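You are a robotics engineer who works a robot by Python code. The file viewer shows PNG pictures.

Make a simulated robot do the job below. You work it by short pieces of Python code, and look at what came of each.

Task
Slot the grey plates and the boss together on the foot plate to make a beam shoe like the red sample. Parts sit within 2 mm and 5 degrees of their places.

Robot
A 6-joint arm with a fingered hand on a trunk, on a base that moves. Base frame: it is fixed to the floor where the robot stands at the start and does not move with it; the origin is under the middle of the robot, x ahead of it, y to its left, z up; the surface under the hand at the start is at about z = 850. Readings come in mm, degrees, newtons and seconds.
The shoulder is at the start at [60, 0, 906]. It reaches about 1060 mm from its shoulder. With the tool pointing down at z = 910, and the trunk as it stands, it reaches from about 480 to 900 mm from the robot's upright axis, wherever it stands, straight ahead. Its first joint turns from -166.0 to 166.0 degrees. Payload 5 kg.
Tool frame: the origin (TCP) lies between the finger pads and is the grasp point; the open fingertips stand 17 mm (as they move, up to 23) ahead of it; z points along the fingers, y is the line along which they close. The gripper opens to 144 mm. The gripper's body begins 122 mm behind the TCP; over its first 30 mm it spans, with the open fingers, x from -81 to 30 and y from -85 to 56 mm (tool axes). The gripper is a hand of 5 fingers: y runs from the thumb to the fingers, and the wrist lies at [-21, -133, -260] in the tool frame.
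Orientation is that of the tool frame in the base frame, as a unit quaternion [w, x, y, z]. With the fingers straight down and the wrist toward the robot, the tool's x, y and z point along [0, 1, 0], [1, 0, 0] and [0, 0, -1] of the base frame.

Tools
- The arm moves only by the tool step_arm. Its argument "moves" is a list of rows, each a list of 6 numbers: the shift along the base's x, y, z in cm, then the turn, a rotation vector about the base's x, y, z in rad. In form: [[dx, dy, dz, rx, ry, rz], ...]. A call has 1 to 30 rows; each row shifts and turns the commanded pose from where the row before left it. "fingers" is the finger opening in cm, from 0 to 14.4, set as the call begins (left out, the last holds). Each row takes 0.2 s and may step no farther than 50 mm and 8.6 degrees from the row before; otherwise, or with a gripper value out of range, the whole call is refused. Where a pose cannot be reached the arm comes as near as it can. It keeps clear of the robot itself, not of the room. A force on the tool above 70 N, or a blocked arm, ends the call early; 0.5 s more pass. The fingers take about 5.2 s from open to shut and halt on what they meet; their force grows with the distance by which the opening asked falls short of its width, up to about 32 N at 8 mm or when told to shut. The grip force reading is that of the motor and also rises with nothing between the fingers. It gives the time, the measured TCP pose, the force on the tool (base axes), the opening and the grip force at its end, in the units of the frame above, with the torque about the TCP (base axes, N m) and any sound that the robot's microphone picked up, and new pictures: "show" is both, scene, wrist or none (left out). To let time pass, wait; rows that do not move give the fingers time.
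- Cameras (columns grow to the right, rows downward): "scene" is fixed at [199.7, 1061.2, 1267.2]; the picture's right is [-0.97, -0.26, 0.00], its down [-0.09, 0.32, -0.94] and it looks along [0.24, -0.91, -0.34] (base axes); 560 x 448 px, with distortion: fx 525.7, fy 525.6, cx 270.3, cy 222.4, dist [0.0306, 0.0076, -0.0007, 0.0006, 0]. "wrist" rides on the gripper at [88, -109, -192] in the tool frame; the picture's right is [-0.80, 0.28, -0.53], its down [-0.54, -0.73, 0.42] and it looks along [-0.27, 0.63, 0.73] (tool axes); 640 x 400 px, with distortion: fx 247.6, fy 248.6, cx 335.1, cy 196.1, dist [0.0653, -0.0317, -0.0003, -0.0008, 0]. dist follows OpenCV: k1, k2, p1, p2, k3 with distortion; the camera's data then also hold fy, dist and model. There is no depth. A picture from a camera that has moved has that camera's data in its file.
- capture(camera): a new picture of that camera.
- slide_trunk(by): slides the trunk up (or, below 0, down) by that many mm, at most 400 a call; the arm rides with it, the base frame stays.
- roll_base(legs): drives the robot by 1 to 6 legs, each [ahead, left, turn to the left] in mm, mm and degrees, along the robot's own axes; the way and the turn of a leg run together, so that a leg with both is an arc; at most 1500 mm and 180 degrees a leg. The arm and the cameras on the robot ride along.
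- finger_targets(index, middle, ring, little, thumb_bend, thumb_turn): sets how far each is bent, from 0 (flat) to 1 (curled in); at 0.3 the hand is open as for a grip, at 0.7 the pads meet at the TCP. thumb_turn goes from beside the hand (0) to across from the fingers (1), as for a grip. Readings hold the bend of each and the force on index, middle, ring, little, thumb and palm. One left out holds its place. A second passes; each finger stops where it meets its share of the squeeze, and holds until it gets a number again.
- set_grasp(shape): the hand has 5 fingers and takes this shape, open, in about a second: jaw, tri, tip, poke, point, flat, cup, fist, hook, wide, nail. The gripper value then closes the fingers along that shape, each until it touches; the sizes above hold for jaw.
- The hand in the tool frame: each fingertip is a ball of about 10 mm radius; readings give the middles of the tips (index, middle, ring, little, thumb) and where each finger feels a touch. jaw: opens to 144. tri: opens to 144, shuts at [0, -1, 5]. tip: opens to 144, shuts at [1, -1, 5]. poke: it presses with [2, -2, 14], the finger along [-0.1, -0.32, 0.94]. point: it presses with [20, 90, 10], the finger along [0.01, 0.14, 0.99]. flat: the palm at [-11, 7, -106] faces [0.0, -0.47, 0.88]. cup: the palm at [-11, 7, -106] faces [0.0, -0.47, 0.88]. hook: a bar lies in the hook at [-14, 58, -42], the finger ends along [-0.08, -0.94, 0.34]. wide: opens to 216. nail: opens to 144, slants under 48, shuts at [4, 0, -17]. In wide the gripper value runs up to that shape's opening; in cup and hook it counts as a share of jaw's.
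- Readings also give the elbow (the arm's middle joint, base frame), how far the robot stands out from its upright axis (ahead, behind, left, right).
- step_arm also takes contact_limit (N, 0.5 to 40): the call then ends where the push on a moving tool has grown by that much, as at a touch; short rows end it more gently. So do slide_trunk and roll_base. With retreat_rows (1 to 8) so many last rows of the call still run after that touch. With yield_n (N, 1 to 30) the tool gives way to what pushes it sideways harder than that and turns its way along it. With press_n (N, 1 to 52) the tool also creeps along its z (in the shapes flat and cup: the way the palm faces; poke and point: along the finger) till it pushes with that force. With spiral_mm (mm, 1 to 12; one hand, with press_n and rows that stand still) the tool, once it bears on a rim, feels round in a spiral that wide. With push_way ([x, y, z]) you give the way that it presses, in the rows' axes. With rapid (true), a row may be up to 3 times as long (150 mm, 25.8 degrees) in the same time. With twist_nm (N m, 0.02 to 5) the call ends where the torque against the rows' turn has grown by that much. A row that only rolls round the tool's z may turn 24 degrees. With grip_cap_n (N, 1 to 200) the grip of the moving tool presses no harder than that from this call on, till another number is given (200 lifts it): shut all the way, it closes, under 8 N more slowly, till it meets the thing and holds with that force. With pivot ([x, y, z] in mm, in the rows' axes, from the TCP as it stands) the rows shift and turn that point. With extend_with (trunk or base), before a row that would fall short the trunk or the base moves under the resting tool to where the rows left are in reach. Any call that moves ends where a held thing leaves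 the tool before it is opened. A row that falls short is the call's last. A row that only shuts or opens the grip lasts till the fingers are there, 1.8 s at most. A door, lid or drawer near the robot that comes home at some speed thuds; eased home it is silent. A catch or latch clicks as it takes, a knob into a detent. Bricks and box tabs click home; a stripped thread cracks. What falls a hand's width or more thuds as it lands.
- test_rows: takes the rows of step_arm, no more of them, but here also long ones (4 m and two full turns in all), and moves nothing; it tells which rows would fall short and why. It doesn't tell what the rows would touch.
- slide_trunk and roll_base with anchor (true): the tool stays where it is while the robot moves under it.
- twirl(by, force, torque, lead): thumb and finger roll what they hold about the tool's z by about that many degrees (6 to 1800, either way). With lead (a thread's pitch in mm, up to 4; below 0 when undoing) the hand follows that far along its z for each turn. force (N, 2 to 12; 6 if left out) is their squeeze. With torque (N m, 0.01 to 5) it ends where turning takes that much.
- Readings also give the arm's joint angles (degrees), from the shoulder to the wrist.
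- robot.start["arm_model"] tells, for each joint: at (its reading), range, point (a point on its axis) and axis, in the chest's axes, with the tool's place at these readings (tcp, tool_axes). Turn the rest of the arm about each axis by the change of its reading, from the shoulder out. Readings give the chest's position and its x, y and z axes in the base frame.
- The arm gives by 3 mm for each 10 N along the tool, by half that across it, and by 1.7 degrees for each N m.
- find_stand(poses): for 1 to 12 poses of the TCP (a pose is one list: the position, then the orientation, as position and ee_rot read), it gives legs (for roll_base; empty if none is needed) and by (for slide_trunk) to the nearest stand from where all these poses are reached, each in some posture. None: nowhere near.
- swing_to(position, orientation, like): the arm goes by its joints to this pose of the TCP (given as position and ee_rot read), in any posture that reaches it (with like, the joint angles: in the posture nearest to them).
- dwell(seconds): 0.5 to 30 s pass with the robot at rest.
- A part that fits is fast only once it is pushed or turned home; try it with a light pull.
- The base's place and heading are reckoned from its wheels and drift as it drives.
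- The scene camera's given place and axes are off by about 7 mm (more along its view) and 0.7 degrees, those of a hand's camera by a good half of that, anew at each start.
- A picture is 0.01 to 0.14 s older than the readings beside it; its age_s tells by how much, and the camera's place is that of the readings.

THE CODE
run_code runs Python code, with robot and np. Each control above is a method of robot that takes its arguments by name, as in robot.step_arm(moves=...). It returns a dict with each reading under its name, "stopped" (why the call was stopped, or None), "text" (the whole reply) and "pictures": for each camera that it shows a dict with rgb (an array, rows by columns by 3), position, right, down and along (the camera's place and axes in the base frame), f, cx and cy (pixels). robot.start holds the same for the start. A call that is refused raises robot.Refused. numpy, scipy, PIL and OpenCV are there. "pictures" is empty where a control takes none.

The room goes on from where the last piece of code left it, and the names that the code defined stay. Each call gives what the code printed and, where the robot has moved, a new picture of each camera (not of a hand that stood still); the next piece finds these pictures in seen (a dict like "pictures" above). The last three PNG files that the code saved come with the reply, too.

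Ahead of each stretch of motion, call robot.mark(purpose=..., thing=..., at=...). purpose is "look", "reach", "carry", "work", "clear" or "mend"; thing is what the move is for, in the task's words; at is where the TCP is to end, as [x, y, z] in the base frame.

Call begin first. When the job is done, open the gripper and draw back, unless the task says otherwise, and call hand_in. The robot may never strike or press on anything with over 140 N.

Request:
begin()

```text
The code runs in /workdir/runs/start0.
time_s: 0.0
position: [522.3, 9.8, 1117.5]
ee_rot: [0.0, 0.707, 0.708, 0.0]
wrist_force: [0.0, -0.5, 0.2]
ft_torque: [0.01, 0.02, 0.03]
opening: 143.9
grip_force: 0.1
shape: jaw
bend: [0.3, 0.3, 0.3, 0.3, 0.3, 0.97]
finger forces: [0.1, 0.1, 0.0, 0.1, 0.0, 0.0]
fingertips: [[9.2, 80.7, 5.3], [-15.8, 82.4, 6.6], [-39.8, 82.9, -0.7], [-61.4, 81.0, -26.4], [0.6, -83.1, 4.3]]
joint angles: [2.0, -17.0, 0.0, 95.1, -20.2, 76.5, -23.7]
elbow: [-6.4, 1.6, 1255.1]
trunk travel left (down, up): [-315.0, 275.0]
robot x, y, heading: [2.7, -0.4, 0.3]
stands out: [629.0, 319.0, 319.0, 319.0]
chest position: [1.1, 0.8, 904.9]
chest axes: [[1.0, 0.0, -0.0003], [0.0, 1.0, -0.0004], [0.0003, 0.0004, 1.0]]
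at 0 s; pictures: scene, wrist
```

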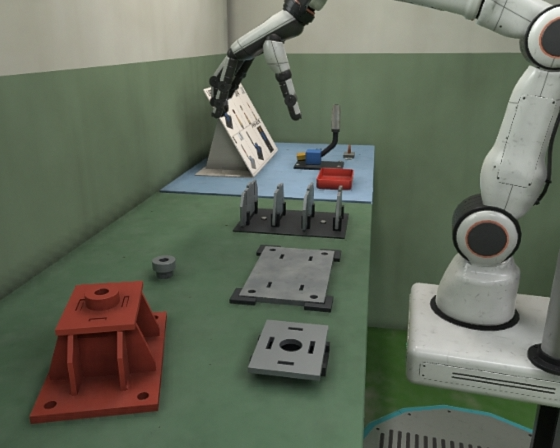

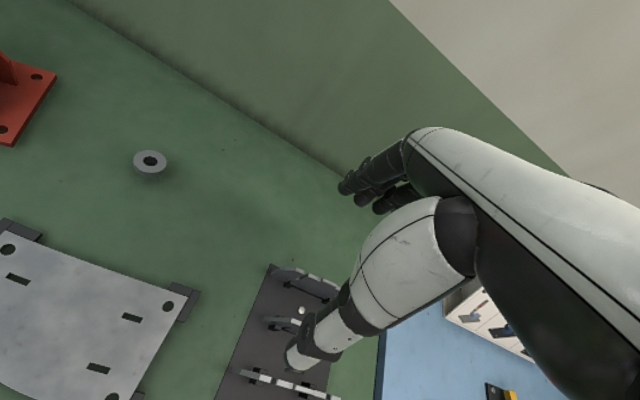

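```python
import numpy as np, cv2
from PIL import Image
s=robot.start
print({k:v for k,v in s.items() if k not in('pictures','text')})
for k,p in s['pictures'].items():
    print(k,{a:b for a,b in p.items() if a!='rgb'})
def up(p,box,k,name):
    im=Image.fromarray(p['rgb']).crop(box); im=im.resize((im.width*k,im.height*k),Image.LANCZOS); im.save(name)
sc=s['pictures']['scene']; wr=s['pictures']['wrist']
up(sc,(220,165,370,245),8,'a.png')
up(sc,(20,245,200,430),6,'b.png')
up(sc,(215,235,355,390),7,'c.png')
```

```text
{'stopped': None, 'time_s': 0.0, 'position': [522.3, 9.8, 1117.5], 'ee_rot': [0.0, 0.707, 0.708, 0.0], 'wrist_force': [0.0, -0.5, 0.2], 'ft_torque': [0.01, 0.02, 0.03], 'opening': 143.9, 'grip_force': 0.1, 'shape': 'jaw', 'bend': [0.3, 0.3, 0.3, 0.3, 0.3, 0.97], 'finger forces': [0.1, 0.1, 0.0, 0.1, 0.0, 0.0], 'fingertips': [[9.2, 80.7, 5.3], [-15.8, 82.4, 6.6], [-39.8, 82.9, -0.7], [-61.4, 81.0, -26.4], [0.6, -83.1, 4.3]], 'joint angles': [2.0, -17.0, 0.0, 95.1, -20.2, 76.5, -23.7], 'elbow': [-6.4, 1.6, 1255.1], 'trunk travel left (down, up)': [-315.0, 275.0], 'robot x, y, heading': [2.7, -0.4, 0.3], 'stands out': [629.0, 319.0, 319.0, 319.0], 'chest position': [1.1, 0.8, 904.9], 'chest axes': [[1.0, 0.0, -0.0003], [0.0, 1.0, -0.0004], [0.0003, 0.0004, 1.0]], 'arm_model': {'at': [2.03, -16.98, 0.0, 95.15, -20.17, 76.52, -23.73], 'range': [[-164.0, 164.0], [-84.0, 118.0], [0.0, 0.0], [2.0, 147.0], [-164.0, 164.0], [-164.0, 164.0], [-172.0, 172.0]], 'point': [[59.7, -0.3, -171.4], [59.7, -0.4, 0.3], [28.7, 0.7, 101.7], [-6.3, 1.8, 350.0], [114.1, -2.5, 415.3], [387.0, -12.2, 472.5], [429.1, -12.2, 416.7]], 'axis': [[0.0003, 0.0004, -1.0], [0.0355, 0.9994, 0.0004], [0.0, 0.0, 0.0], [0.0355, 0.9994, 0.0004], [0.9781, -0.0348, 0.2054], [0.5793, 0.7928, -0.1892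], [0.6021, 0.0003, -0.7984]], 'slides': [False, False, False, False, False, False, False], 'tcp': [520.4, 9.2, 212.4], 'tool_axes': [[0.0, 1.0, 0.0004], [1.0, 0.0, 0.0004], [0.0004, 0.0004, -1.0]]}}
scene {'position': array([ 199.7, 1061.2, 1267.2]), 'right': array([-0.9666, -0.2562,  0.    ]), 'down': array([-0.0859,  0.3242, -0.9421]), 'along': array([ 0.2414, -0.9106, -0.3354]), 'f': 525.7, 'cx': 270.3, 'cy': 222.4, 'fy': 525.6, 'dist': array([ 0.0306,  0.0076, -0.0007,  0.0006,  0.    ]), 'model': 'radial', 'age_s': 0.029}
wrist {'position': array([ 411.5,   97.7, 1309.6]), 'right': array([ 0.2857, -0.7963,  0.5332]), 'down': array([-0.7258, -0.5431, -0.4223]), 'along': array([ 0.6259, -0.2664, -0.733 ]), 'f': 247.6, 'cx': 335.1, 'cy': 196.1, 'fy': 248.6, 'dist': array([ 0.0653, -0.0317, -0.0003, -0.0008,  0.    ]), 'model': 'radial', 'age_s': 0.039}
at 0 s; pictures: a.png, b.png, c.png
```

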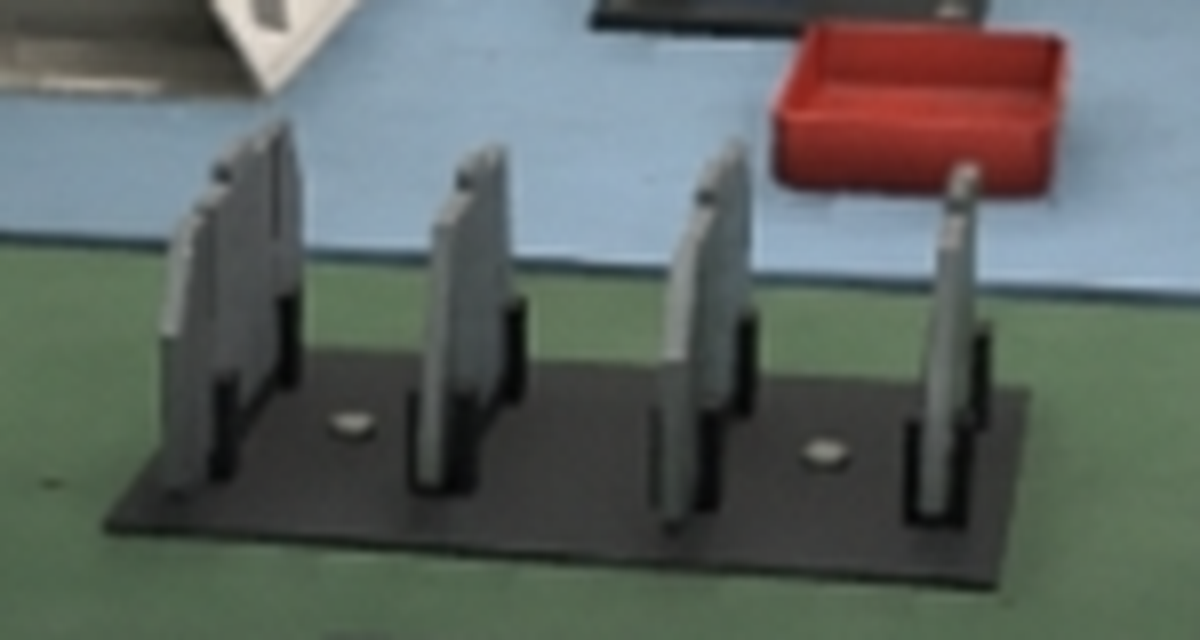

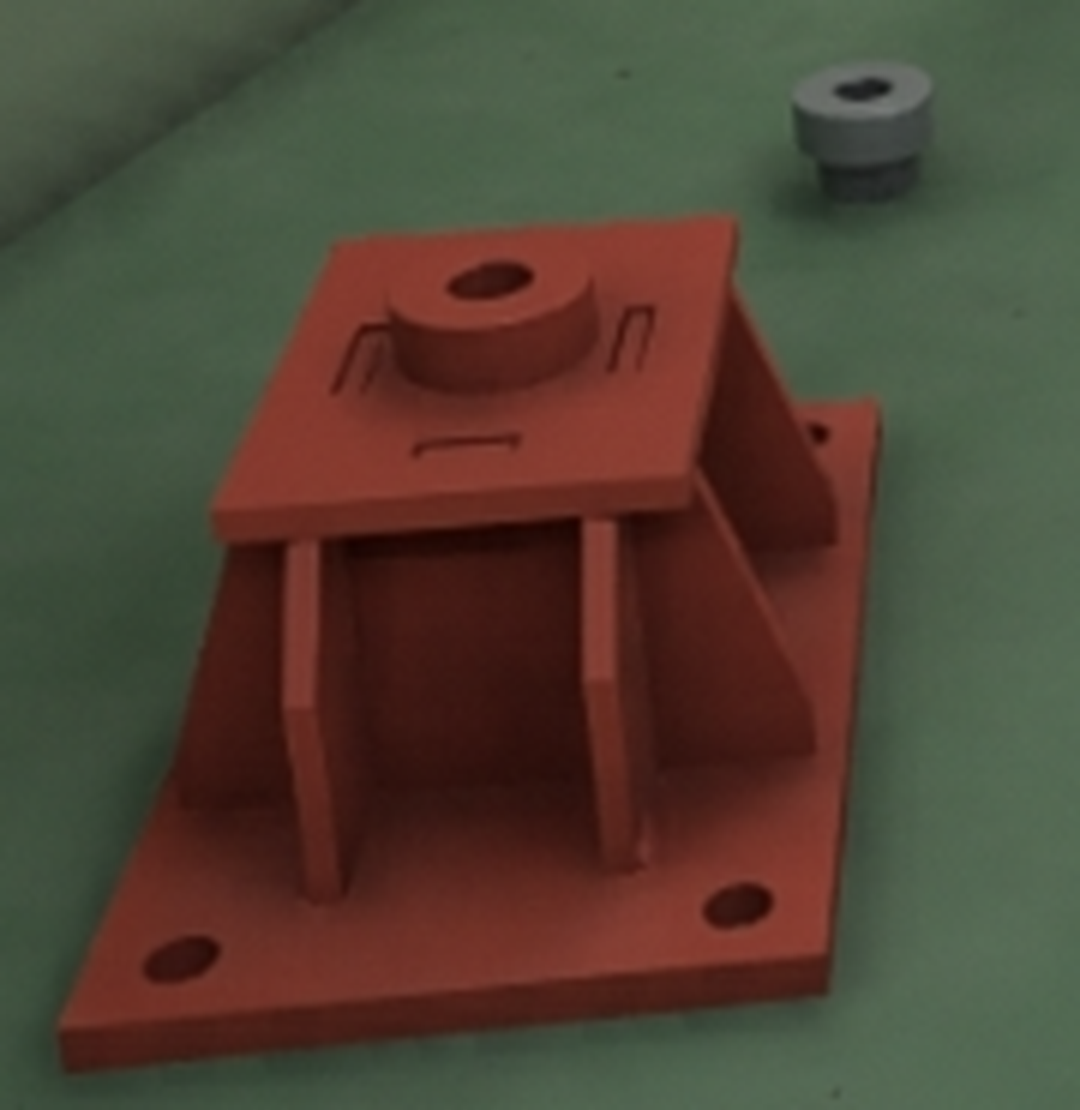

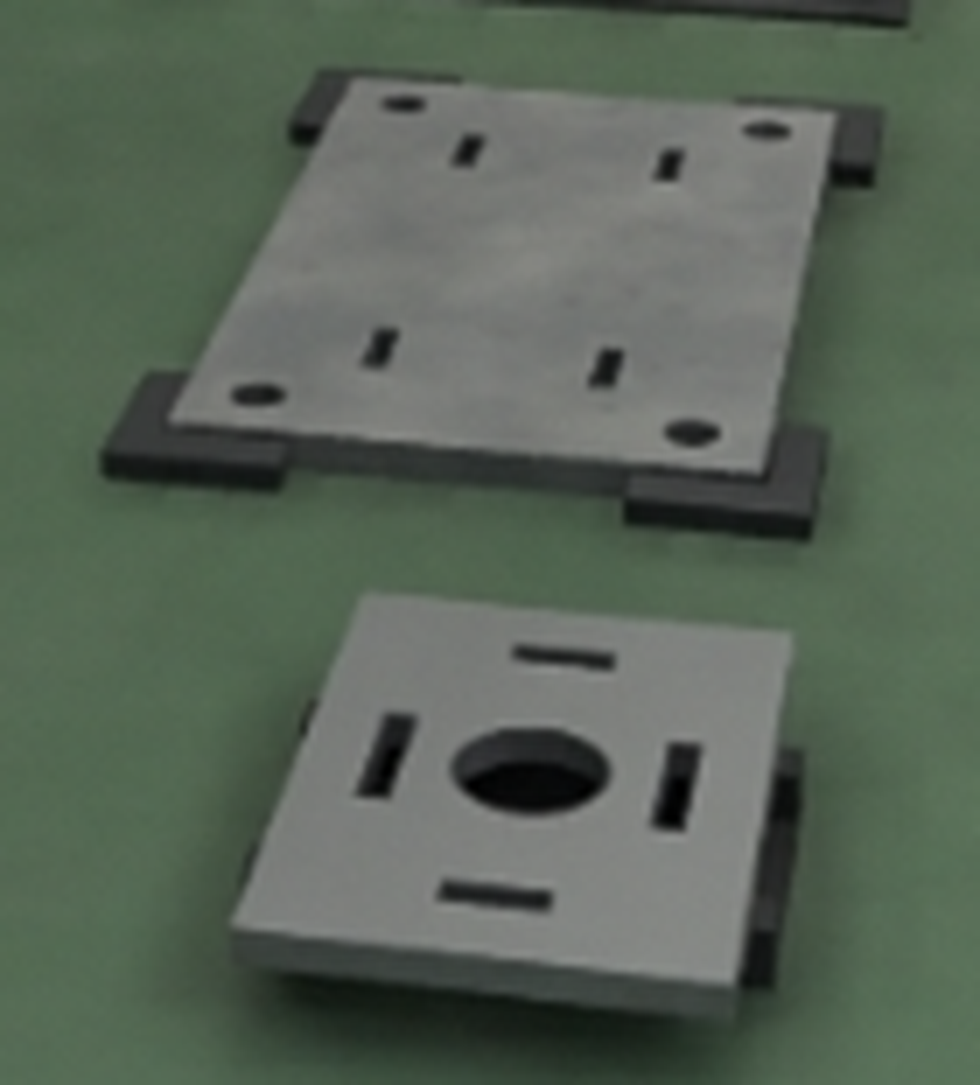

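```python
up(wr,(200,250,380,400),7,'a.png')
up(wr,(0,200,220,400),5,'b.png')
up(sc,(190,75,290,185),9,'c.png')
r=robot.capture(camera='scene'); print(r.keys()); 
print(np.abs(r['pictures']['scene']['rgb'].astype(int)-sc['rgb']).mean())
```

```text
dict_keys(['stopped', 'text', 'taken', 'pictures'])
0.8110158907312925
at 0 s; pictures: a.png, b.png, c.png
```

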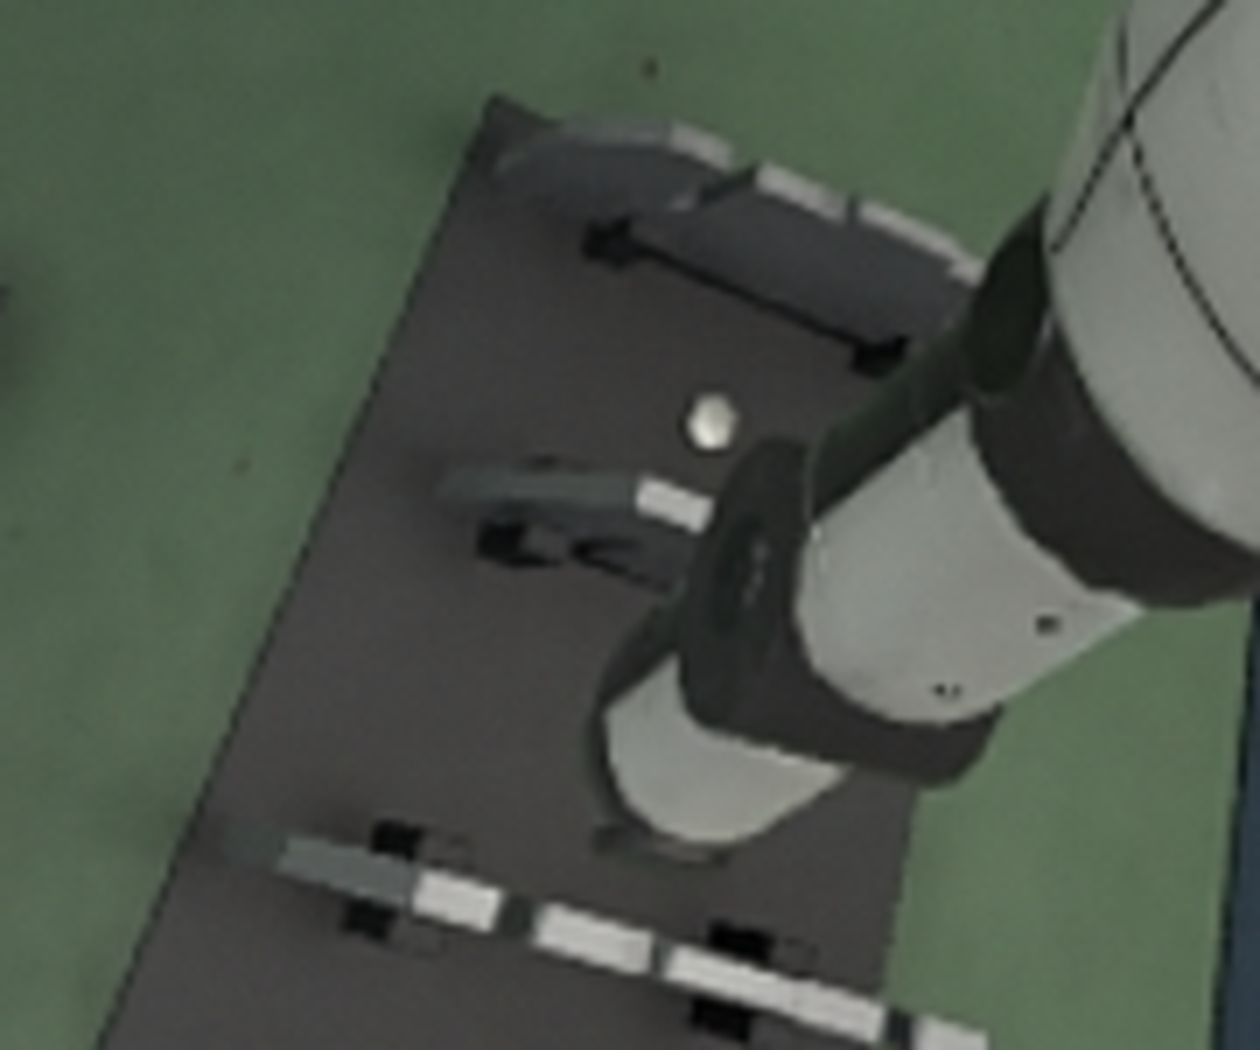

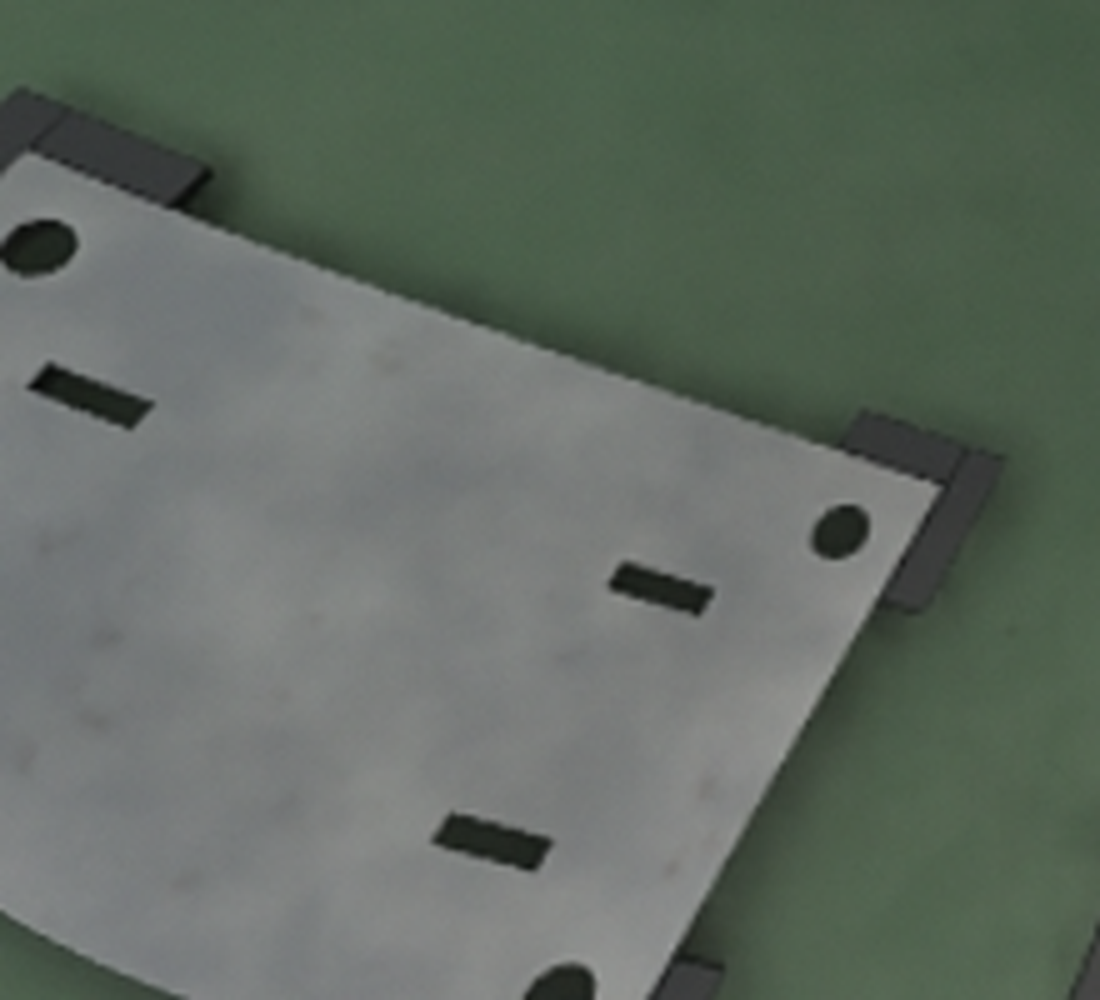

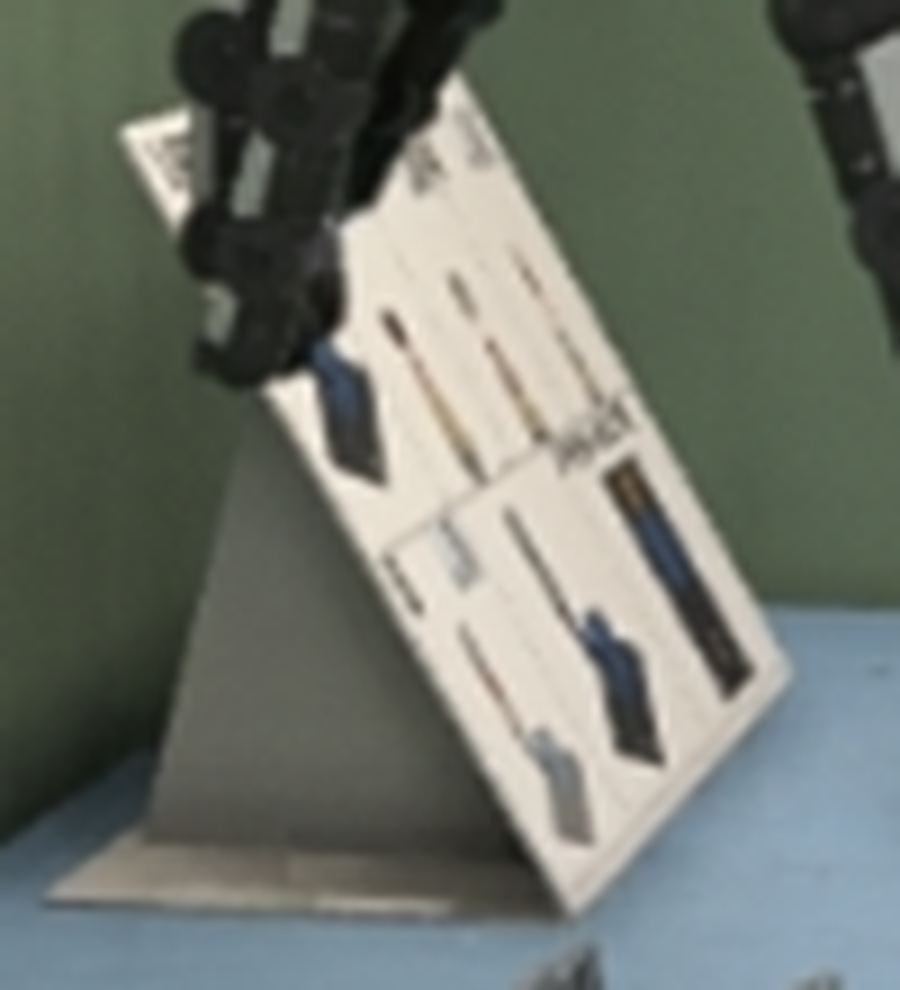

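```python
from scipy.spatial.transform import Rotation as Rot
from scipy.optimize import least_squares
np.set_printoptions(precision=2,suppress=True,linewidth=160)
def Kof(p): return np.array([[p['f'],0,p['cx']],[0,p.get('fy',p['f']),p['cy']],[0,0,1.]])
def Rof(p): 
    R=np.array([p['right'],p['down'],p['along']],float); u,_,v=np.linalg.svd(R); return u@v
def ray(p,uv):
    x=cv2.undistortPointsIter(np.array([[uv]],float),Kof(p),np.array(p['dist'],float),None,None,(3,100,1e-9))[0,0]
    d=Rof(p).T@np.array([x[0],x[1],1]); return d/np.linalg.norm(d)
def onz(p,uv,z):
    d=ray(p,uv); o=np.array(p['position'],float); return o+d*(z-o[2])/d[2]
def proj(p,P):
    P=np.atleast_2d(np.array(P,float)); c=(P-np.array(p['position']))@Rof(p).T
    x=c[:,0]/c[:,2]; y=c[:,1]/c[:,2]; k1,k2,p1,p2,k3=p['dist']; r2=x*x+y*y; g=1+k1*r2+k2*r2**2+k3*r2**3
    xd=x*g+2*p1*x*y+p2*(r2+2*x*x); yd=y*g+p1*(r2+2*y*y)+2*p2*x*y
    return np.c_[xd*p['f']+p['cx'],yd*p['fy']+p['cy']]
def tri(obs):
    A=np.zeros((3,3));b=np.zeros(3)
    for p,uv in obs:
        d=ray(p,uv);M=np.eye(3)-np.outer(d,d);A+=M;b+=M@np.array(p['position'])
    X=np.linalg.solve(A,b)
    return X,[ (proj(p,X)[0]-uv).round(1).tolist() for p,uv in obs]
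def px(box,k,u,v): return (box[0]+(u+0.5)/k-0.5,box[1]+(v+0.5)/k-0.5)
bs=(215,235);bw=(0,200)
pairs={'slot+x+y':((380,348),(90,396)),'slot+x-y':((468,150),(661,588)),'slot-x-y':((669,165),(492,842)),'hole+x+y':((258,394),(38,247)),'hole+x-y':((404,104),(840,531)),'c+x+y':((168,420),(28,150)),'c+x-y':((352,78),(944,486))}
for n,(a,b) in pairs.items():
    A=px(bs,7,*a);B=px(bw,5,*b)
    print(n,*tri([(sc,A),(wr,B)]),onz(sc,A,860),onz(wr,B,860))
print(onz(sc,px(bs,7,606,368),860),onz(sc,px(bs,7,766,472),860),onz(sc,px(bs,7,838,112),860))
print('top plate')
for a in [(232,922),(736,988),(794,633),(364,594),(531,770),(563,657),(495,896),(386,755),(677,787)]: print(onz(sc,px(bs,7,*a),880))
print('boss',tri([(sc,px((20,245),6,863,90)),(wr,(150,161))]))
print('rack')
for a in [(105,525),(997,582),(1030,392)]: print(onz(sc,px((220,165),8,*a),853))
print('sample')
for a in [(62,1070),(828,992)]: print(onz(sc,px((20,245),6,*a),850))
for a in [(60,1026),(830,955),(878,400)]: print(onz(sc,px((20,245),6,*a),860))
for z in (940,950):
  for a in [(213,512),(692,472),(736,215),(335,243)]: print(onz(sc,px((20,245),6,*a),z))
```

```text
slot+x+y [417.79 260.04 857.01] [[-1.7, -0.2], [-1.6, 2.6]] [413.14 265.81 860.  ] [420.66 259.7  860.  ]
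slot+x-y [426.81 133.47 857.13] [[-1.9, -0.1], [-1.7, 3.2]] [421.44 139.66 860.  ] [430.39 134.05 860.  ]
slot-x-y [370.18 129.19 856.59] [[-2.0, 0.1], [-2.0, 3.8]] [365.16 135.58 860.  ] [374.21 129.71 860.  ]
hole+x+y [439.76 292.04 857.27] [[-1.6, -0.3], [-1.5, 2.3]] [435.18 297.4  860.  ] [442.34 291.66 860.  ]
hole+x-y [452.98 105.36 857.28] [[-1.9, -0.2], [-1.4, 3.1]] [447.22 111.81 860.  ] [456.6  106.15 860.  ]
c+x+y [456.71 310.23 857.19] [[-1.6, -0.3], [-1.4, 2.2]] [451.99 315.81 860.  ] [459.1  309.75 860.  ]
c+x-y [472.95  89.   857.01] [[-1.8, -0.3], [-1.2, 2.8]] [466.99  96.49 860.  ] [476.26  89.84 860.  ]
[356.78 262.19 860.  ] [310.25 304.91 860.  ] [325.5   85.68 860.  ]
top plate
[369.12 531.49 880.  ]
[279.62 527.41 880.  ]
[288.26 408.12 880.  ]
[376.43 415.61 880.  ]
[328.64 470.61 880.  ]
[331.45 429.23 880.  ]
[325.89 511.92 880.  ]
[356.54 472.69 880.  ]
[300.84 469.14 880.  ]
boss (array([618.81, 253.61, 879.51]), [[-1.0, -0.5], [-0.6, 1.2]])
rack
[566.38   8.97 853.  ]
[317.75 -11.04 853.  ]
[ 328.69 -175.31  853.  ]
sample
[589.9  655.55 850.  ]
[459.51 599.95 850.  ]
[588.94 655.19 860.  ]
[457.75 601.13 860.  ]
[544.4  398.14 860.  ]
[582.97 601.63 940.  ]
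[499.96 564.61 940.  ]
[547.57 455.89 940.  ]
[629.83 492.57 940.  ]
[571.26 615.68 950.  ]
[490.78 579.79 950.  ]
[536.94 474.39 950.  ]
[616.69 509.94 950.  ]
at 0 s; pictures: none, as the robot has not moved
```

```python
R0=Rot.from_matrix(np.array([[0,1,0],[1,0,0],[0,0,-1.]]).T)
def q_of(R): q=R.as_quat(); return [q[3],q[0],q[1],q[2]]
def R_of(q): return Rot.from_quat([q[1],q[2],q[3],q[0]])
def yawR(d): return Rot.from_euler('z',d,degrees=True)*R0
for a in [(178,490),(432,487),(675,525),(935,515)]: print(onz(sc,px((220,165),8,*a),858))
poses=[]
for P,y in [((345,-90,925),4),((545,-75,925),4),((345,-90,1030),4),((363,195,925),4),((391,156,930),94),((391,240,930),94),((391,156,1030),94),((330,470,880),4),((619,254,875),4),((391,198,1000),4)]:
    poses.append(list(map(float,P))+q_of(yawR(y)))
print(robot.find_stand(poses=poses)['text'])
for p in poses: print(p[:3],robot.find_stand(poses=[p])['text'])
```

```text
[551.02 -10.76 858.  ]
[481.7  -31.73 858.  ]
[408.52 -19.   858.  ]
[339.74 -45.51 858.  ]
legs: [[-75.0, 0.0, 0.0]]
by: 100.0
[345.0, -90.0, 925.0] legs: [[-75.0, 75.0, 0.0]]
by: 0.0
[545.0, -75.0, 925.0] legs: []
by: 0.0
[345.0, -90.0, 1030.0] legs: [[-75.0, 75.0, 0.0]]
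by: 0.0
[363.0, 195.0, 925.0] legs: []
by: 100.0
[391.0, 156.0, 930.0] legs: []
by: 0.0
[391.0, 240.0, 930.0] legs: []
by: 0.0
[391.0, 156.0, 1030.0] legs: []
by: 0.0
[330.0, 470.0, 880.0] legs: []
by: 0.0
[619.0, 254.0, 875.0] legs: []
by: 0.0
[391.0, 198.0, 1000.0] legs: []
by: 100.0
at 0 s; pictures: scene, wrist
```

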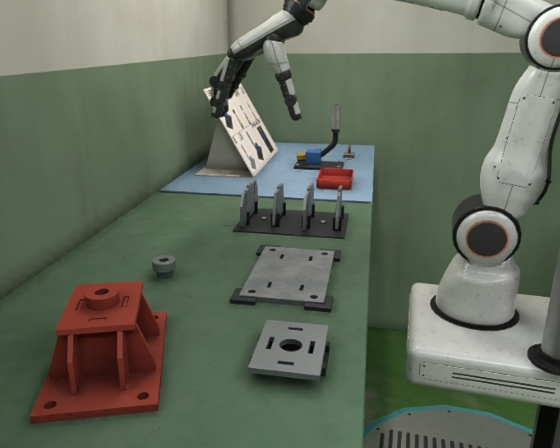

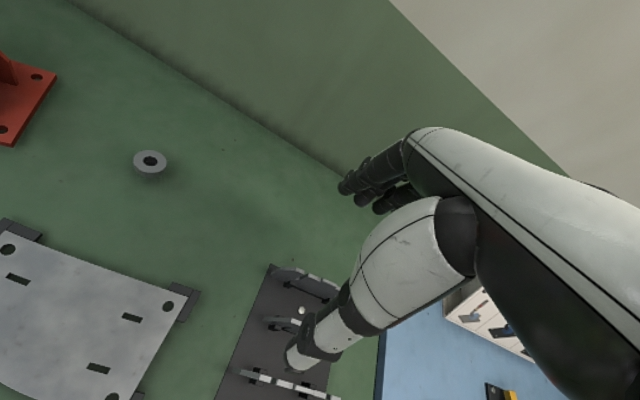

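```python
am=s['arm_model']
def fk(q):
    R=np.eye(3);t=np.zeros(3)
    for i in range(7):
        ax=np.array(am['axis'][i]); 
        if np.linalg.norm(ax)<.5: continue
        Ri=Rot.from_rotvec(ax/np.linalg.norm(ax)*np.radians(q[i]-am['at'][i])).as_matrix(); p=np.array(am['point'][i])
        t=t+R@(p-Ri@p); R=R@Ri
    return R@np.array(am['tcp'])+t, R@np.array(am['tool_axes']).T
def ik(P,R,chest,q0=None):
    q0=np.array(am['at'] if q0 is None else q0,float)
    def f(q):
        p,M=fk(q); return np.r_[p+chest-P,300*Rot.from_matrix(M@R.as_matrix().T).as_rotvec(),q[2]]
    r=least_squares(f,q0); return r.x,np.abs(r.fun).max()
for ch in [(-150,0,905),(-200,0,905),(-220,60,905),(-200,0,1000)]:
    print(ch)
    for p in poses:
        q,e=ik(np.array(p[:3]),R_of(p[3:]),np.array(ch)); print('  ',p[:3],q.round(0),round(e,1))
```

```text
(-150, 0, 905)
   [345.0, -90.0, 925.0] [ 22. -19.   0. 124.   9.  50. -51.] 0.0
   [545.0, -75.0, 925.0] [ 12.  11.   0.  93.   2.  48. -36.] 0.0
   [345.0, -90.0, 1030.0] [ 22. -20.  -0. 110.  -0.  67. -49.] 0.0
   [363.0, 195.0, 925.0] [-27. -13.  -0. 119. -34.  48.  22.] 0.0
   [391.0, 156.0, 930.0] [  -3.   11.   -0.   92.    8.   96. -128.] 0.0
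   [391.0, 240.0, 930.0] [ -12.   12.   -0.   90.   12.   89. -118.] 0.0
   [391.0, 156.0, 1030.0] [  -3.   10.    0.   79.    1.  111. -127.] 0.0
   [330.0, 470.0, 880.0] [-57.  14.  -0.  95. -54.  62.  54.] 0.0
   [619.0, 254.0, 875.0] [-21.  30.  -0.  73. -28.  49.  13.] 0.0
   [391.0, 198.0, 1000.0] [-26. -10.  -0. 106. -33.  59.  12.] 0.0
(-200, 0, 905)
   [345.0, -90.0, 925.0] [ 19. -11.   0. 117.   8.  48. -47.] 0.0
   [545.0, -75.0, 925.0] [ 11.  19.  -0.  82.  -0.  51. -35.] 0.0
   [345.0, -90.0, 1030.0] [ 19. -12.  -0. 103.  -1.  65. -46.] 0.0
   [363.0, 195.0, 925.0] [-24.  -6.   0. 112. -31.  47.  18.] 0.0
   [391.0, 156.0, 930.0] [  -3.   19.    0.   82.    7.   99. -128.] 0.0
   [391.0, 240.0, 930.0] [ -11.   21.   -0.   79.   10.   93. -118.] 0.0
   [391.0, 156.0, 1030.0] [  -3.   20.   -0.   67.   -1.  115. -127.] 0.0
   [330.0, 470.0, 880.0] [-52.  19.   0.  89. -51.  60.  49.] 0.0
   [619.0, 254.0, 875.0] [-20.  39.   0.  59. -27.  55.   7.] 0.0
   [391.0, 198.0, 1000.0] [-23.  -3.   0.  98. -30.  58.   9.] 0.0
(-220, 60, 905)
   [345.0, -90.0, 925.0] [ 26.  -5.   0. 111.  12.  51. -57.] 0.0
   [545.0, -75.0, 925.0] [ 16.  25.   0.  74.   2.  55. -42.] 0.0
   [345.0, -90.0, 1030.0] [ 26.  -6.   0.  97.   2.  67. -54.] 0.0
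   [363.0, 195.0, 925.0] [-15.  -6.   0. 112. -22.  44.   6.] 0.0
   [391.0, 156.0, 930.0] [   3.   23.    0.   77.    3.  105. -135.] 0.0
   [391.0, 240.0, 930.0] [  -5.   23.    0.   76.    7.   99. -125.] 0.0
   [391.0, 156.0, 1030.0] [   3.   24.    0.   61.   -5.  122. -135.] 0.0
   [330.0, 470.0, 880.0] [-47.  14.   0.  96. -48.  55.  46.] 0.0
   [619.0, 254.0, 875.0] [-14.  40.   0.  58. -23.  54.  -0.] 0.0
   [391.0, 198.0, 1000.0] [-14.  -3.  -0.  98. -23.  56.  -1.] 0.0
(-200, 0, 1000)
   [345.0, -90.0, 925.0] [ 19.  -7.   0. 126.  21.  33. -53.] 0.0
   [545.0, -75.0, 925.0] [ 11.  23.  -0.  91.   8.  37. -36.] 0.0
   [345.0, -90.0, 1030.0] [ 19. -12.  -0. 116.   7.  50. -47.] 0.0
   [363.0, 195.0, 925.0] [-24.  -1.  -0. 121. -35.  32.  32.] 0.0
   [391.0, 156.0, 930.0] [  -3.   22.    0.   91.   14.   86. -131.] 0.0
   [391.0, 240.0, 930.0] [ -11.   24.   -0.   89.   17.   81. -122.] 0.0
   [391.0, 156.0, 1030.0] [  -3.   19.    0.   81.    7.  100. -128.] 0.0
   [330.0, 470.0, 880.0] [-52.  24.  -0.  96. -55.  49.  63.] 0.0
   [619.0, 254.0, 875.0] [-20.  42.  -0.  67. -27.  41.  15.] 0.0
   [391.0, 198.0, 1000.0] [-23.  -1.   0. 110. -30.  43.  19.] 0.0
at 0 s; pictures: none, as the robot has not moved
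```

```python
views=[]
def keep(r,tag,pics=None):
    global last
    last=r
    w=robot.capture(camera='wrist')['pictures']['wrist']; c=robot.capture(camera='scene')['pictures']['scene']
    # average a few frames against grain
    for p,n in((w,'wrist'),(c,'scene')):
        acc=p['rgb'].astype(float)
        for i in range(3): acc+=robot.capture(camera=n)['pictures'][n]['rgb']
        p['f32']=acc/4; p['rgb']=np.round(acc/4).astype(np.uint8)
    views.append(dict(tag=tag,r={k:v for k,v in r.items() if k!='pictures'},w=w,c=c)); return views[-1]
def brief(r):
    print({k:r.get(k) for k in('stopped','time_s','position','ee_rot','wrist_force','ft_torque','opening','grip_force','finger forces','fingertips')})
robot.mark(purpose='reach',thing='grey plate (first long web) in the rack',at=[402,10,1117])
r=robot.roll_base(legs=[[-120,0,0]]); print(r['text'])
r=robot.set_grasp(shape='tri'); print(r['text'])
v=keep(r,'rolled')
```

```text
time_s: 1.5
position: [404.2, 10.8, 1117.3]
ee_rot: [0.0, 0.707, 0.708, 0.0]
wrist_force: [-1.2, -0.1, -0.3]
ft_torque: [0.0, 0.02, -0.03]
opening: 143.6
grip_force: 0.1
shape: jaw
bend: [0.3, 0.3, 0.3, 0.3, 0.3, 0.97]
finger forces: [0.0, 0.0, 0.0, 0.1, 0.0, 0.0]
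fingertips: [[9.2, 80.7, 5.3], [-15.8, 82.4, 6.6], [-39.8, 82.9, -0.7], [-60.6, 79.6, -26.8], [0.6, -83.1, 4.3]]
joint angles: [2.0, -17.0, 0.0, 95.2, -20.2, 76.5, -23.7]
elbow: [-124.6, 3.3, 1256.8]
trunk travel left (down, up): [-315.0, 275.0]
robot x, y, heading: [-117.2, 2.4, -0.1]
stands out: [629.0, 319.0, 319.0, 319.0]
chest position: [-116.9, 0.7, 906.0]
chest axes: [[1.0, -0.0007, -0.0003], [0.0007, 1.0, -0.0004], [0.0003, 0.0004, 1.0]]
time_s: 2.4
position: [404.1, 10.7, 1117.4]
ee_rot: [0.001, 0.707, 0.707, -0.001]
wrist_force: [-0.1, 0.7, 0.7]
ft_torque: [-0.01, 0.01, -0.02]
opening: 142.2
grip_force: 0.0
shape: tri
bend: [0.31, 0.3, 0.93, 0.93, 0.31, 0.97]
finger forces: [0.1, 0.0, 0.1, 0.1, 0.0, 0.0]
fingertips: [[11.6, 80.5, 4.7], [-13.4, 81.8, 5.9], [-36.1, -10.8, -74.2], [-52.4, -12.9, -80.6], [0.6, -83.1, 4.3]]
joint angles: [2.0, -17.0, 0.0, 95.2, -20.3, 76.5, -23.6]
elbow: [-124.6, 3.3, 1256.8]
trunk travel left (down, up): [-315.0, 275.0]
robot x, y, heading: [-117.3, 2.4, -0.1]
stands out: [629.0, 319.0, 319.0, 319.0]
chest position: [-117.0, 0.7, 906.0]
chest axes: [[1.0, -0.0007, -0.0003], [0.0007, 1.0, -0.0004], [0.0003, 0.0004, 1.0]]
at 2 s; pictures: scene, wrist
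```

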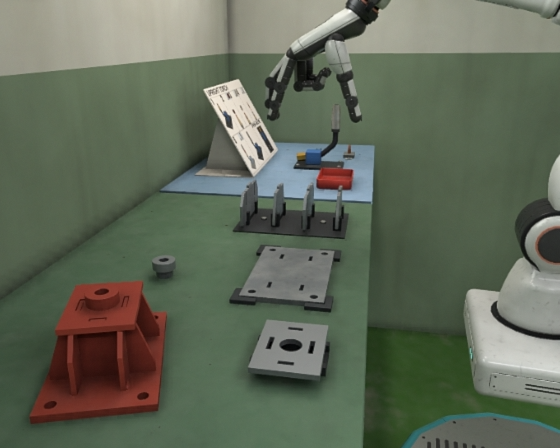

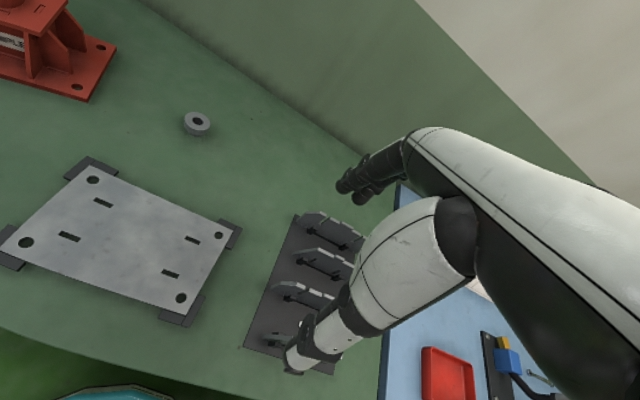

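```python
def up(p,box,k,name,g=1.0):
    a=p.get('f32',p['rgb']).astype(np.float32)[box[1]:box[3],box[0]:box[2]]
    a=cv2.resize(a,None,fx=k,fy=k,interpolation=cv2.INTER_CUBIC)
    a=255*np.clip(a/255,0,1)**g
    Image.fromarray(a.astype(np.uint8)).save(name)
w1=v['w']
up(w1,(240,200,370,360),8,'a.png',0.7)
up(w1,(0,150,250,335),5,'b.png',0.8)
up(w1,(0,0,130,110),8,'c.png',0.7)
print({a:b for a,b in w1.items() if a not in('rgb','f32')})
```

```text
{'position': array([ 294. ,   97.9, 1309.8]), 'right': array([ 0.28, -0.8 ,  0.53]), 'down': array([-0.73, -0.54, -0.42]), 'along': array([ 0.63, -0.27, -0.73]), 'f': 247.6, 'cx': 335.1, 'cy': 196.1, 'fy': 248.6, 'dist': array([ 0.07, -0.03, -0.  , -0.  ,  0.  ]), 'model': 'radial', 'age_s': 0.046}
at 2 s; pictures: a.png, b.png, c.png
```

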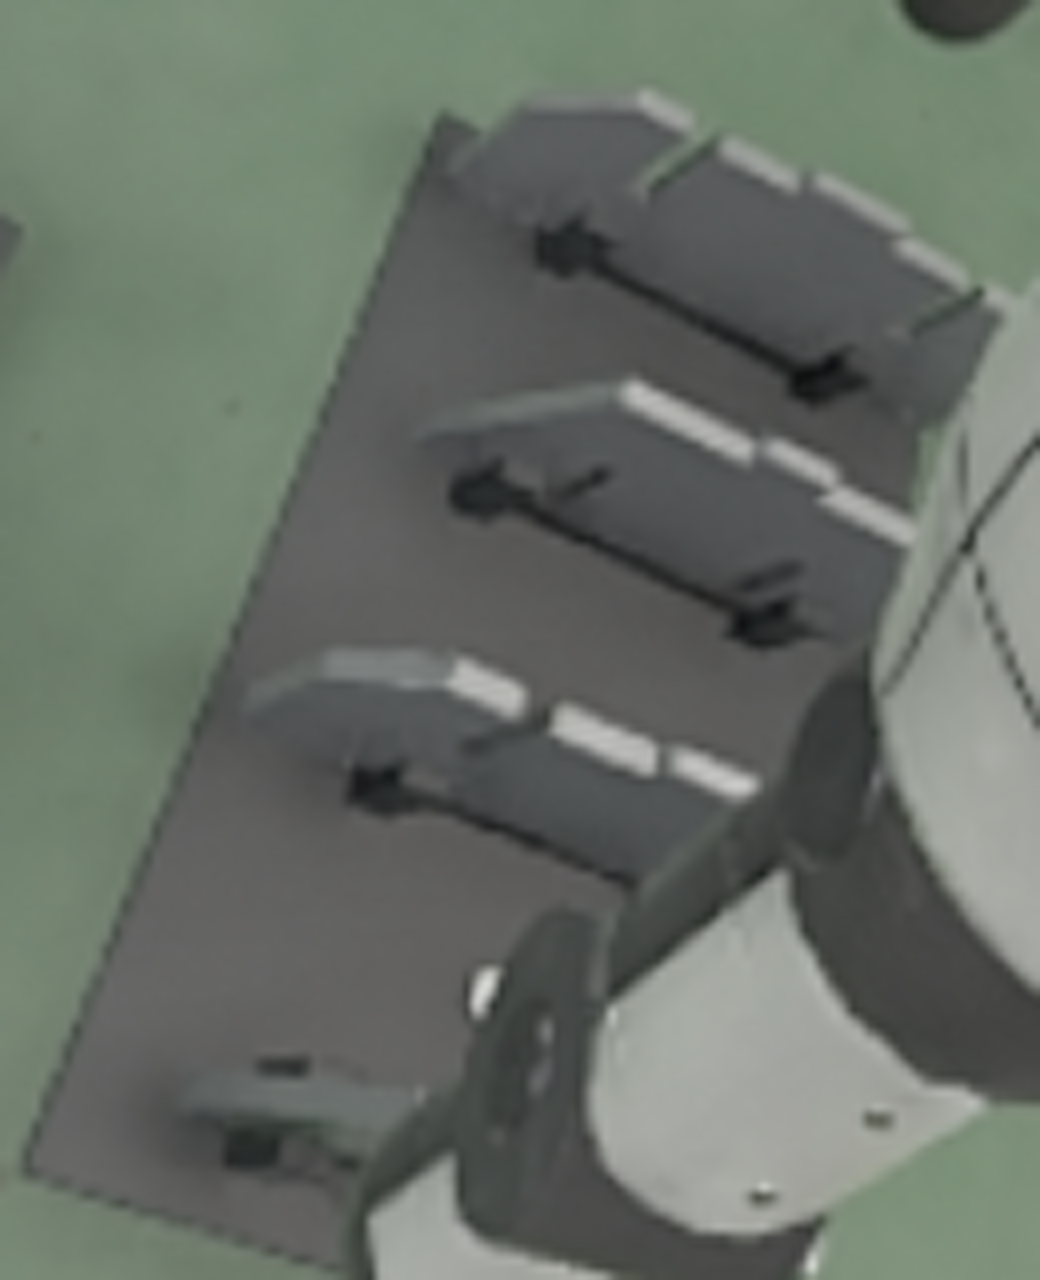

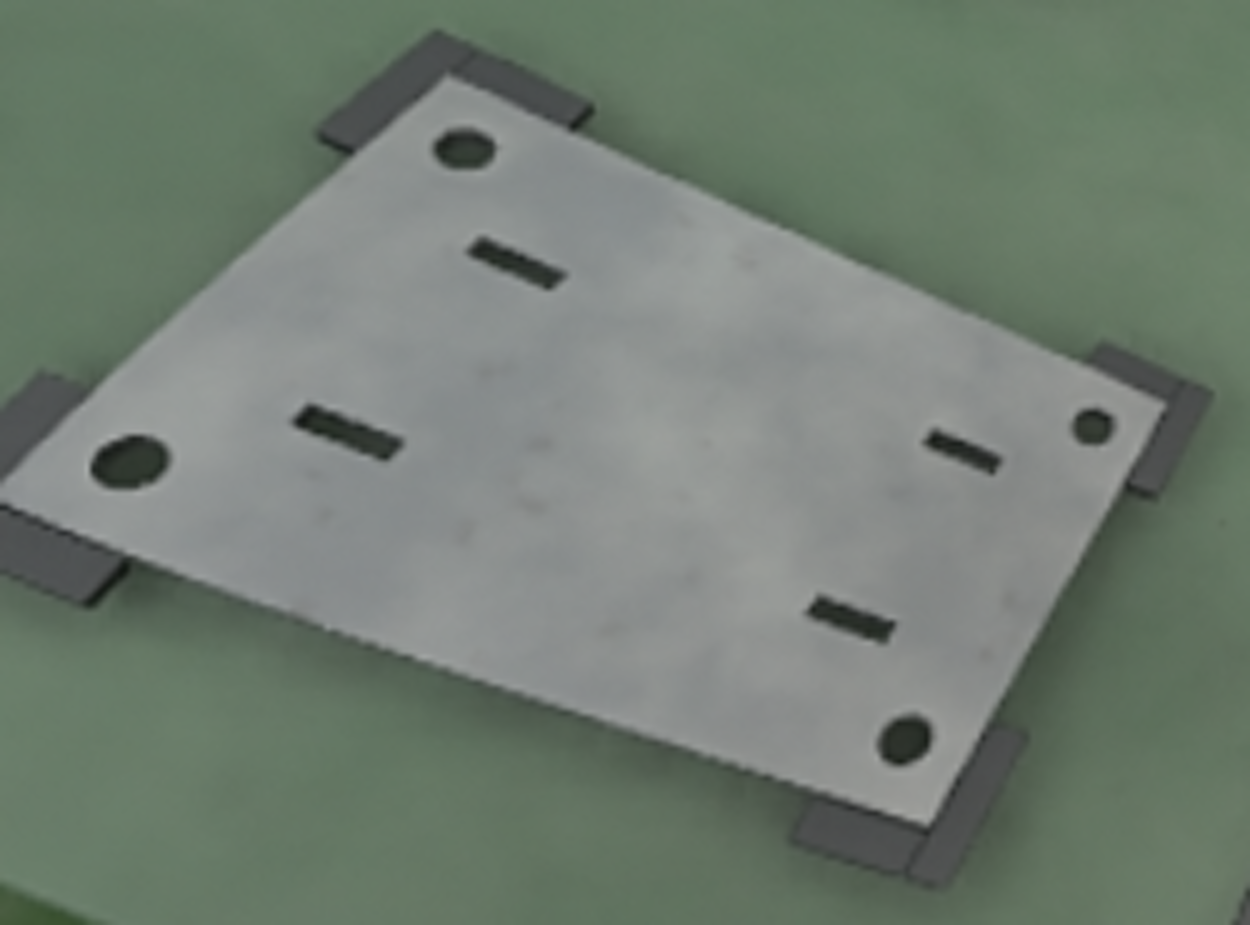

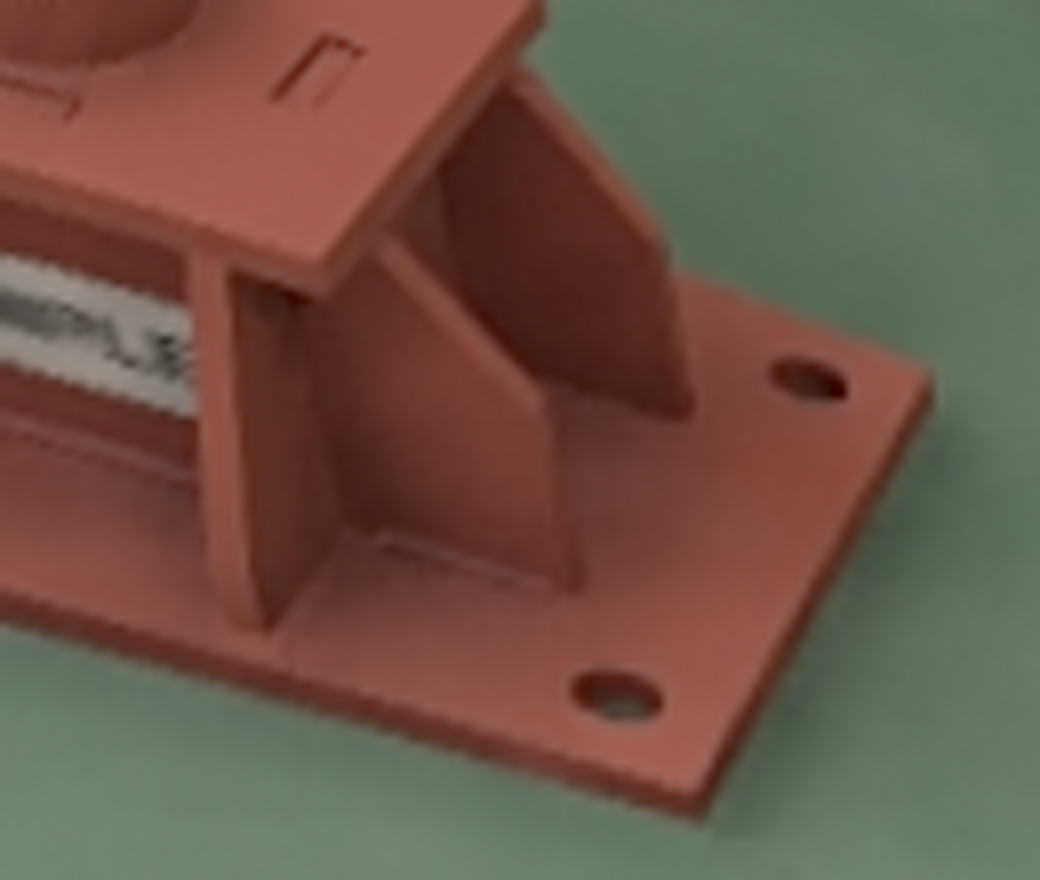

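```python
from scipy import ndimage as ndi
def gray(p): return p.get('f32',p['rgb']).astype(float).mean(2)
def blob(p,uv,rad=14,dark=True):
    g=gray(p); u,v=int(round(uv[0])),int(round(uv[1]))
    x0,y0=max(0,u-rad),max(0,v-rad); a=g[y0:v+rad+1,x0:u+rad+1]
    if not dark: a=-a
    loc=a[max(0,v-y0-1):v-y0+2,max(0,u-x0-1):u-x0+2]; lo=loc.min(); hi=np.percentile(a,75)
    j=np.unravel_index(loc.argmin(),loc.shape); j=(j[0]+max(0,v-y0-1),j[1]+max(0,u-x0-1))
    L,n=ndi.label(a<(lo+hi)/2); m=L==L[j]; md=ndi.binary_dilation(m,iterations=1,structure=np.ones((3,3)))
    hi=np.median(a[ndi.binary_dilation(md,iterations=1)&~md]); lo=np.percentile(a[m],40)
    w=np.clip((hi-a)/(hi-lo),0,1)*md; yy,xx=np.indices(a.shape)
    return np.array([(w*xx).sum()/w.sum()+x0,(w*yy).sum()/w.sum()+y0])
obs={} # name -> list of (camkey, uv)
cams={'sc':views[0]['c'],'w0':wr,'w1':w1}
def add(n,c,uv): obs.setdefault(n,{})[c]=np.array(uv,float)
for n,a in {'sPP':(380,348),'sPM':(468,150),'sMM':(669,165),'sMP':(606,368),'hPP':(258,394),'hPM':(404,104),'hMM':(766,131),'hMP':(692,432)}.items():
    add(n,'sc',blob(cams['sc'],px(bs,7,*a),6)); print(n,obs[n]['sc'],px(bs,7,*a))
for n,a in {'sPP':(90,396),'sPM':(661,588),'sMM':(492,842),'hPM':(840,531)}.items(): add(n,'w0',blob(wr,px(bw,5,*a),16))
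for n,a in {'sPP':(516,264),'sPM':(962,451),'sMM':(851,619),'sMP':(347,432),'hPP':(464,149),'hPM':(1093,426),'hMM':(905,740),'hMP':(130,461)}.items():
    add(n,'w1',blob(w1,px((0,150),5,*a)))
for n in obs:
    print(n,onz(w1,obs[n]['w1'],858), tri([(cams[c],u) for c,u in obs[n].items() if c!='w0']), tri([(cams[c],u) for c,u in obs[n].items() if c!='sc']) if 'w0' in obs[n] else '')
b1=(240,200)
for n,a,b in [('web1 tab',(862,203),(238,160)),('rib1 tab',(800,461),(474,165)),('web1 knee',(525,103),(172,333)),('web2 knee',(325,662),(678,358))]:
    print(n,tri([(w1,px(b1,8,*a)),(sc,px((220,165),8,*b))]))
for n,a,b in [('web1 sh',(667,112),(703,147)),('web1 sh2',(760,165),(800,192)),('web2 sh',(487,688),(457,900)),('web2 sh2',(605,741),(592,938))]:
    print(n,tri([(w1,px(b1,8,*a)),(wr,px((200,250),7,*b))]))
```

```text
sPP [268.95 284.25] (268.85714285714283, 284.2857142857143)
sPM [281.47 255.97] (281.42857142857144, 256.0)
sMM [310.16 258.12] (310.1428571428571, 258.14285714285717)
sMP [301.27 287.15] (301.1428571428571, 287.14285714285717)
hPP [251.53 290.93] (251.42857142857144, 290.85714285714283)
hPM [272.29 249.45] (272.2857142857143, 249.42857142857142)
hMM [324.11 253.31] (324.0, 253.28571428571428)
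hMP [313.39 296.37] (313.42857142857144, 296.2857142857143)
sPP [423.68 259.92 858.  ] (array([419.12, 259.08, 857.79]), [[-2.4, -0.9], [-2.1, 2.8]]) (array([420.43, 256.09, 869.39]), [[0.2, 0.1], [-0.2, -0.1]])
sPM [432.99 133.56 858.  ] (array([427.76, 132.95, 858.37]), [[-2.4, -0.8], [-1.8, 2.9]]) (array([429.9 , 133.04, 868.08]), [[0.2, 0.1], [-0.2, -0.1]])
sMM [376.96 129.35 858.  ] (array([371.62, 128.79, 857.84]), [[-2.7, -0.6], [-2.3, 3.6]]) (array([375.02, 128.81, 868.57]), [[0.2, 0.1], [-0.1, -0.1]])
sMP [367.52 255.77 858.  ] (array([362.76, 255.27, 857.19]), [[-2.7, -0.7], [-2.8, 3.4]]) 
hPP [445.37 291.8  858.  ] (array([441.06, 290.88, 857.69]), [[-2.3, -0.9], [-1.9, 2.5]]) 
hPM [459.39 105.61 858.  ] (array([453.81, 105.09, 858.61]), [[-2.3, -0.9], [-1.6, 2.8]]) (array([455.58, 105.63, 868.41]), [[0.1, 0.1], [-0.1, -0.1]])
hMM [354.93  97.54 858.  ] (array([349.56,  97.04, 857.19]), [[-2.7, -0.5], [-2.3, 4.0]]) 
hMP [341.16 283.98 858.  ] (array([336.37, 283.65, 857.02]), [[-2.9, -0.6], [-3.2, 3.7]]) 
web1 tab (array([559.59, -83.65, 938.83]), [[-1.4, 2.8], [-2.1, -1.5]])
rib1 tab (array([489.42, -87.45, 940.64]), [[-1.4, 3.3], [-2.4, -1.3]])
web1 knee (array([553.23,  -3.44, 909.51]), [[-1.0, 2.0], [-1.6, -1.0]])
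web2 knee (array([414.03, -15.09, 909.74]), [[-1.7, 3.9], [-2.7, -0.9]])
web1 sh (array([558.6 , -28.35, 938.16]), [[-0.2, -0.1], [0.2, 0.1]])
web1 sh2 (array([560.96, -55.42, 937.22]), [[-0.4, -0.1], [0.4, 0.2]])
web2 sh (array([420.81, -38.43, 939.29]), [[-0.0, -0.0], [0.0, 0.0]])
web2 sh2 (array([423.06, -66.11, 937.91]), [[-0.1, -0.0], [0.2, 0.1]])
at 2 s; pictures: none, as the robot has not moved
```

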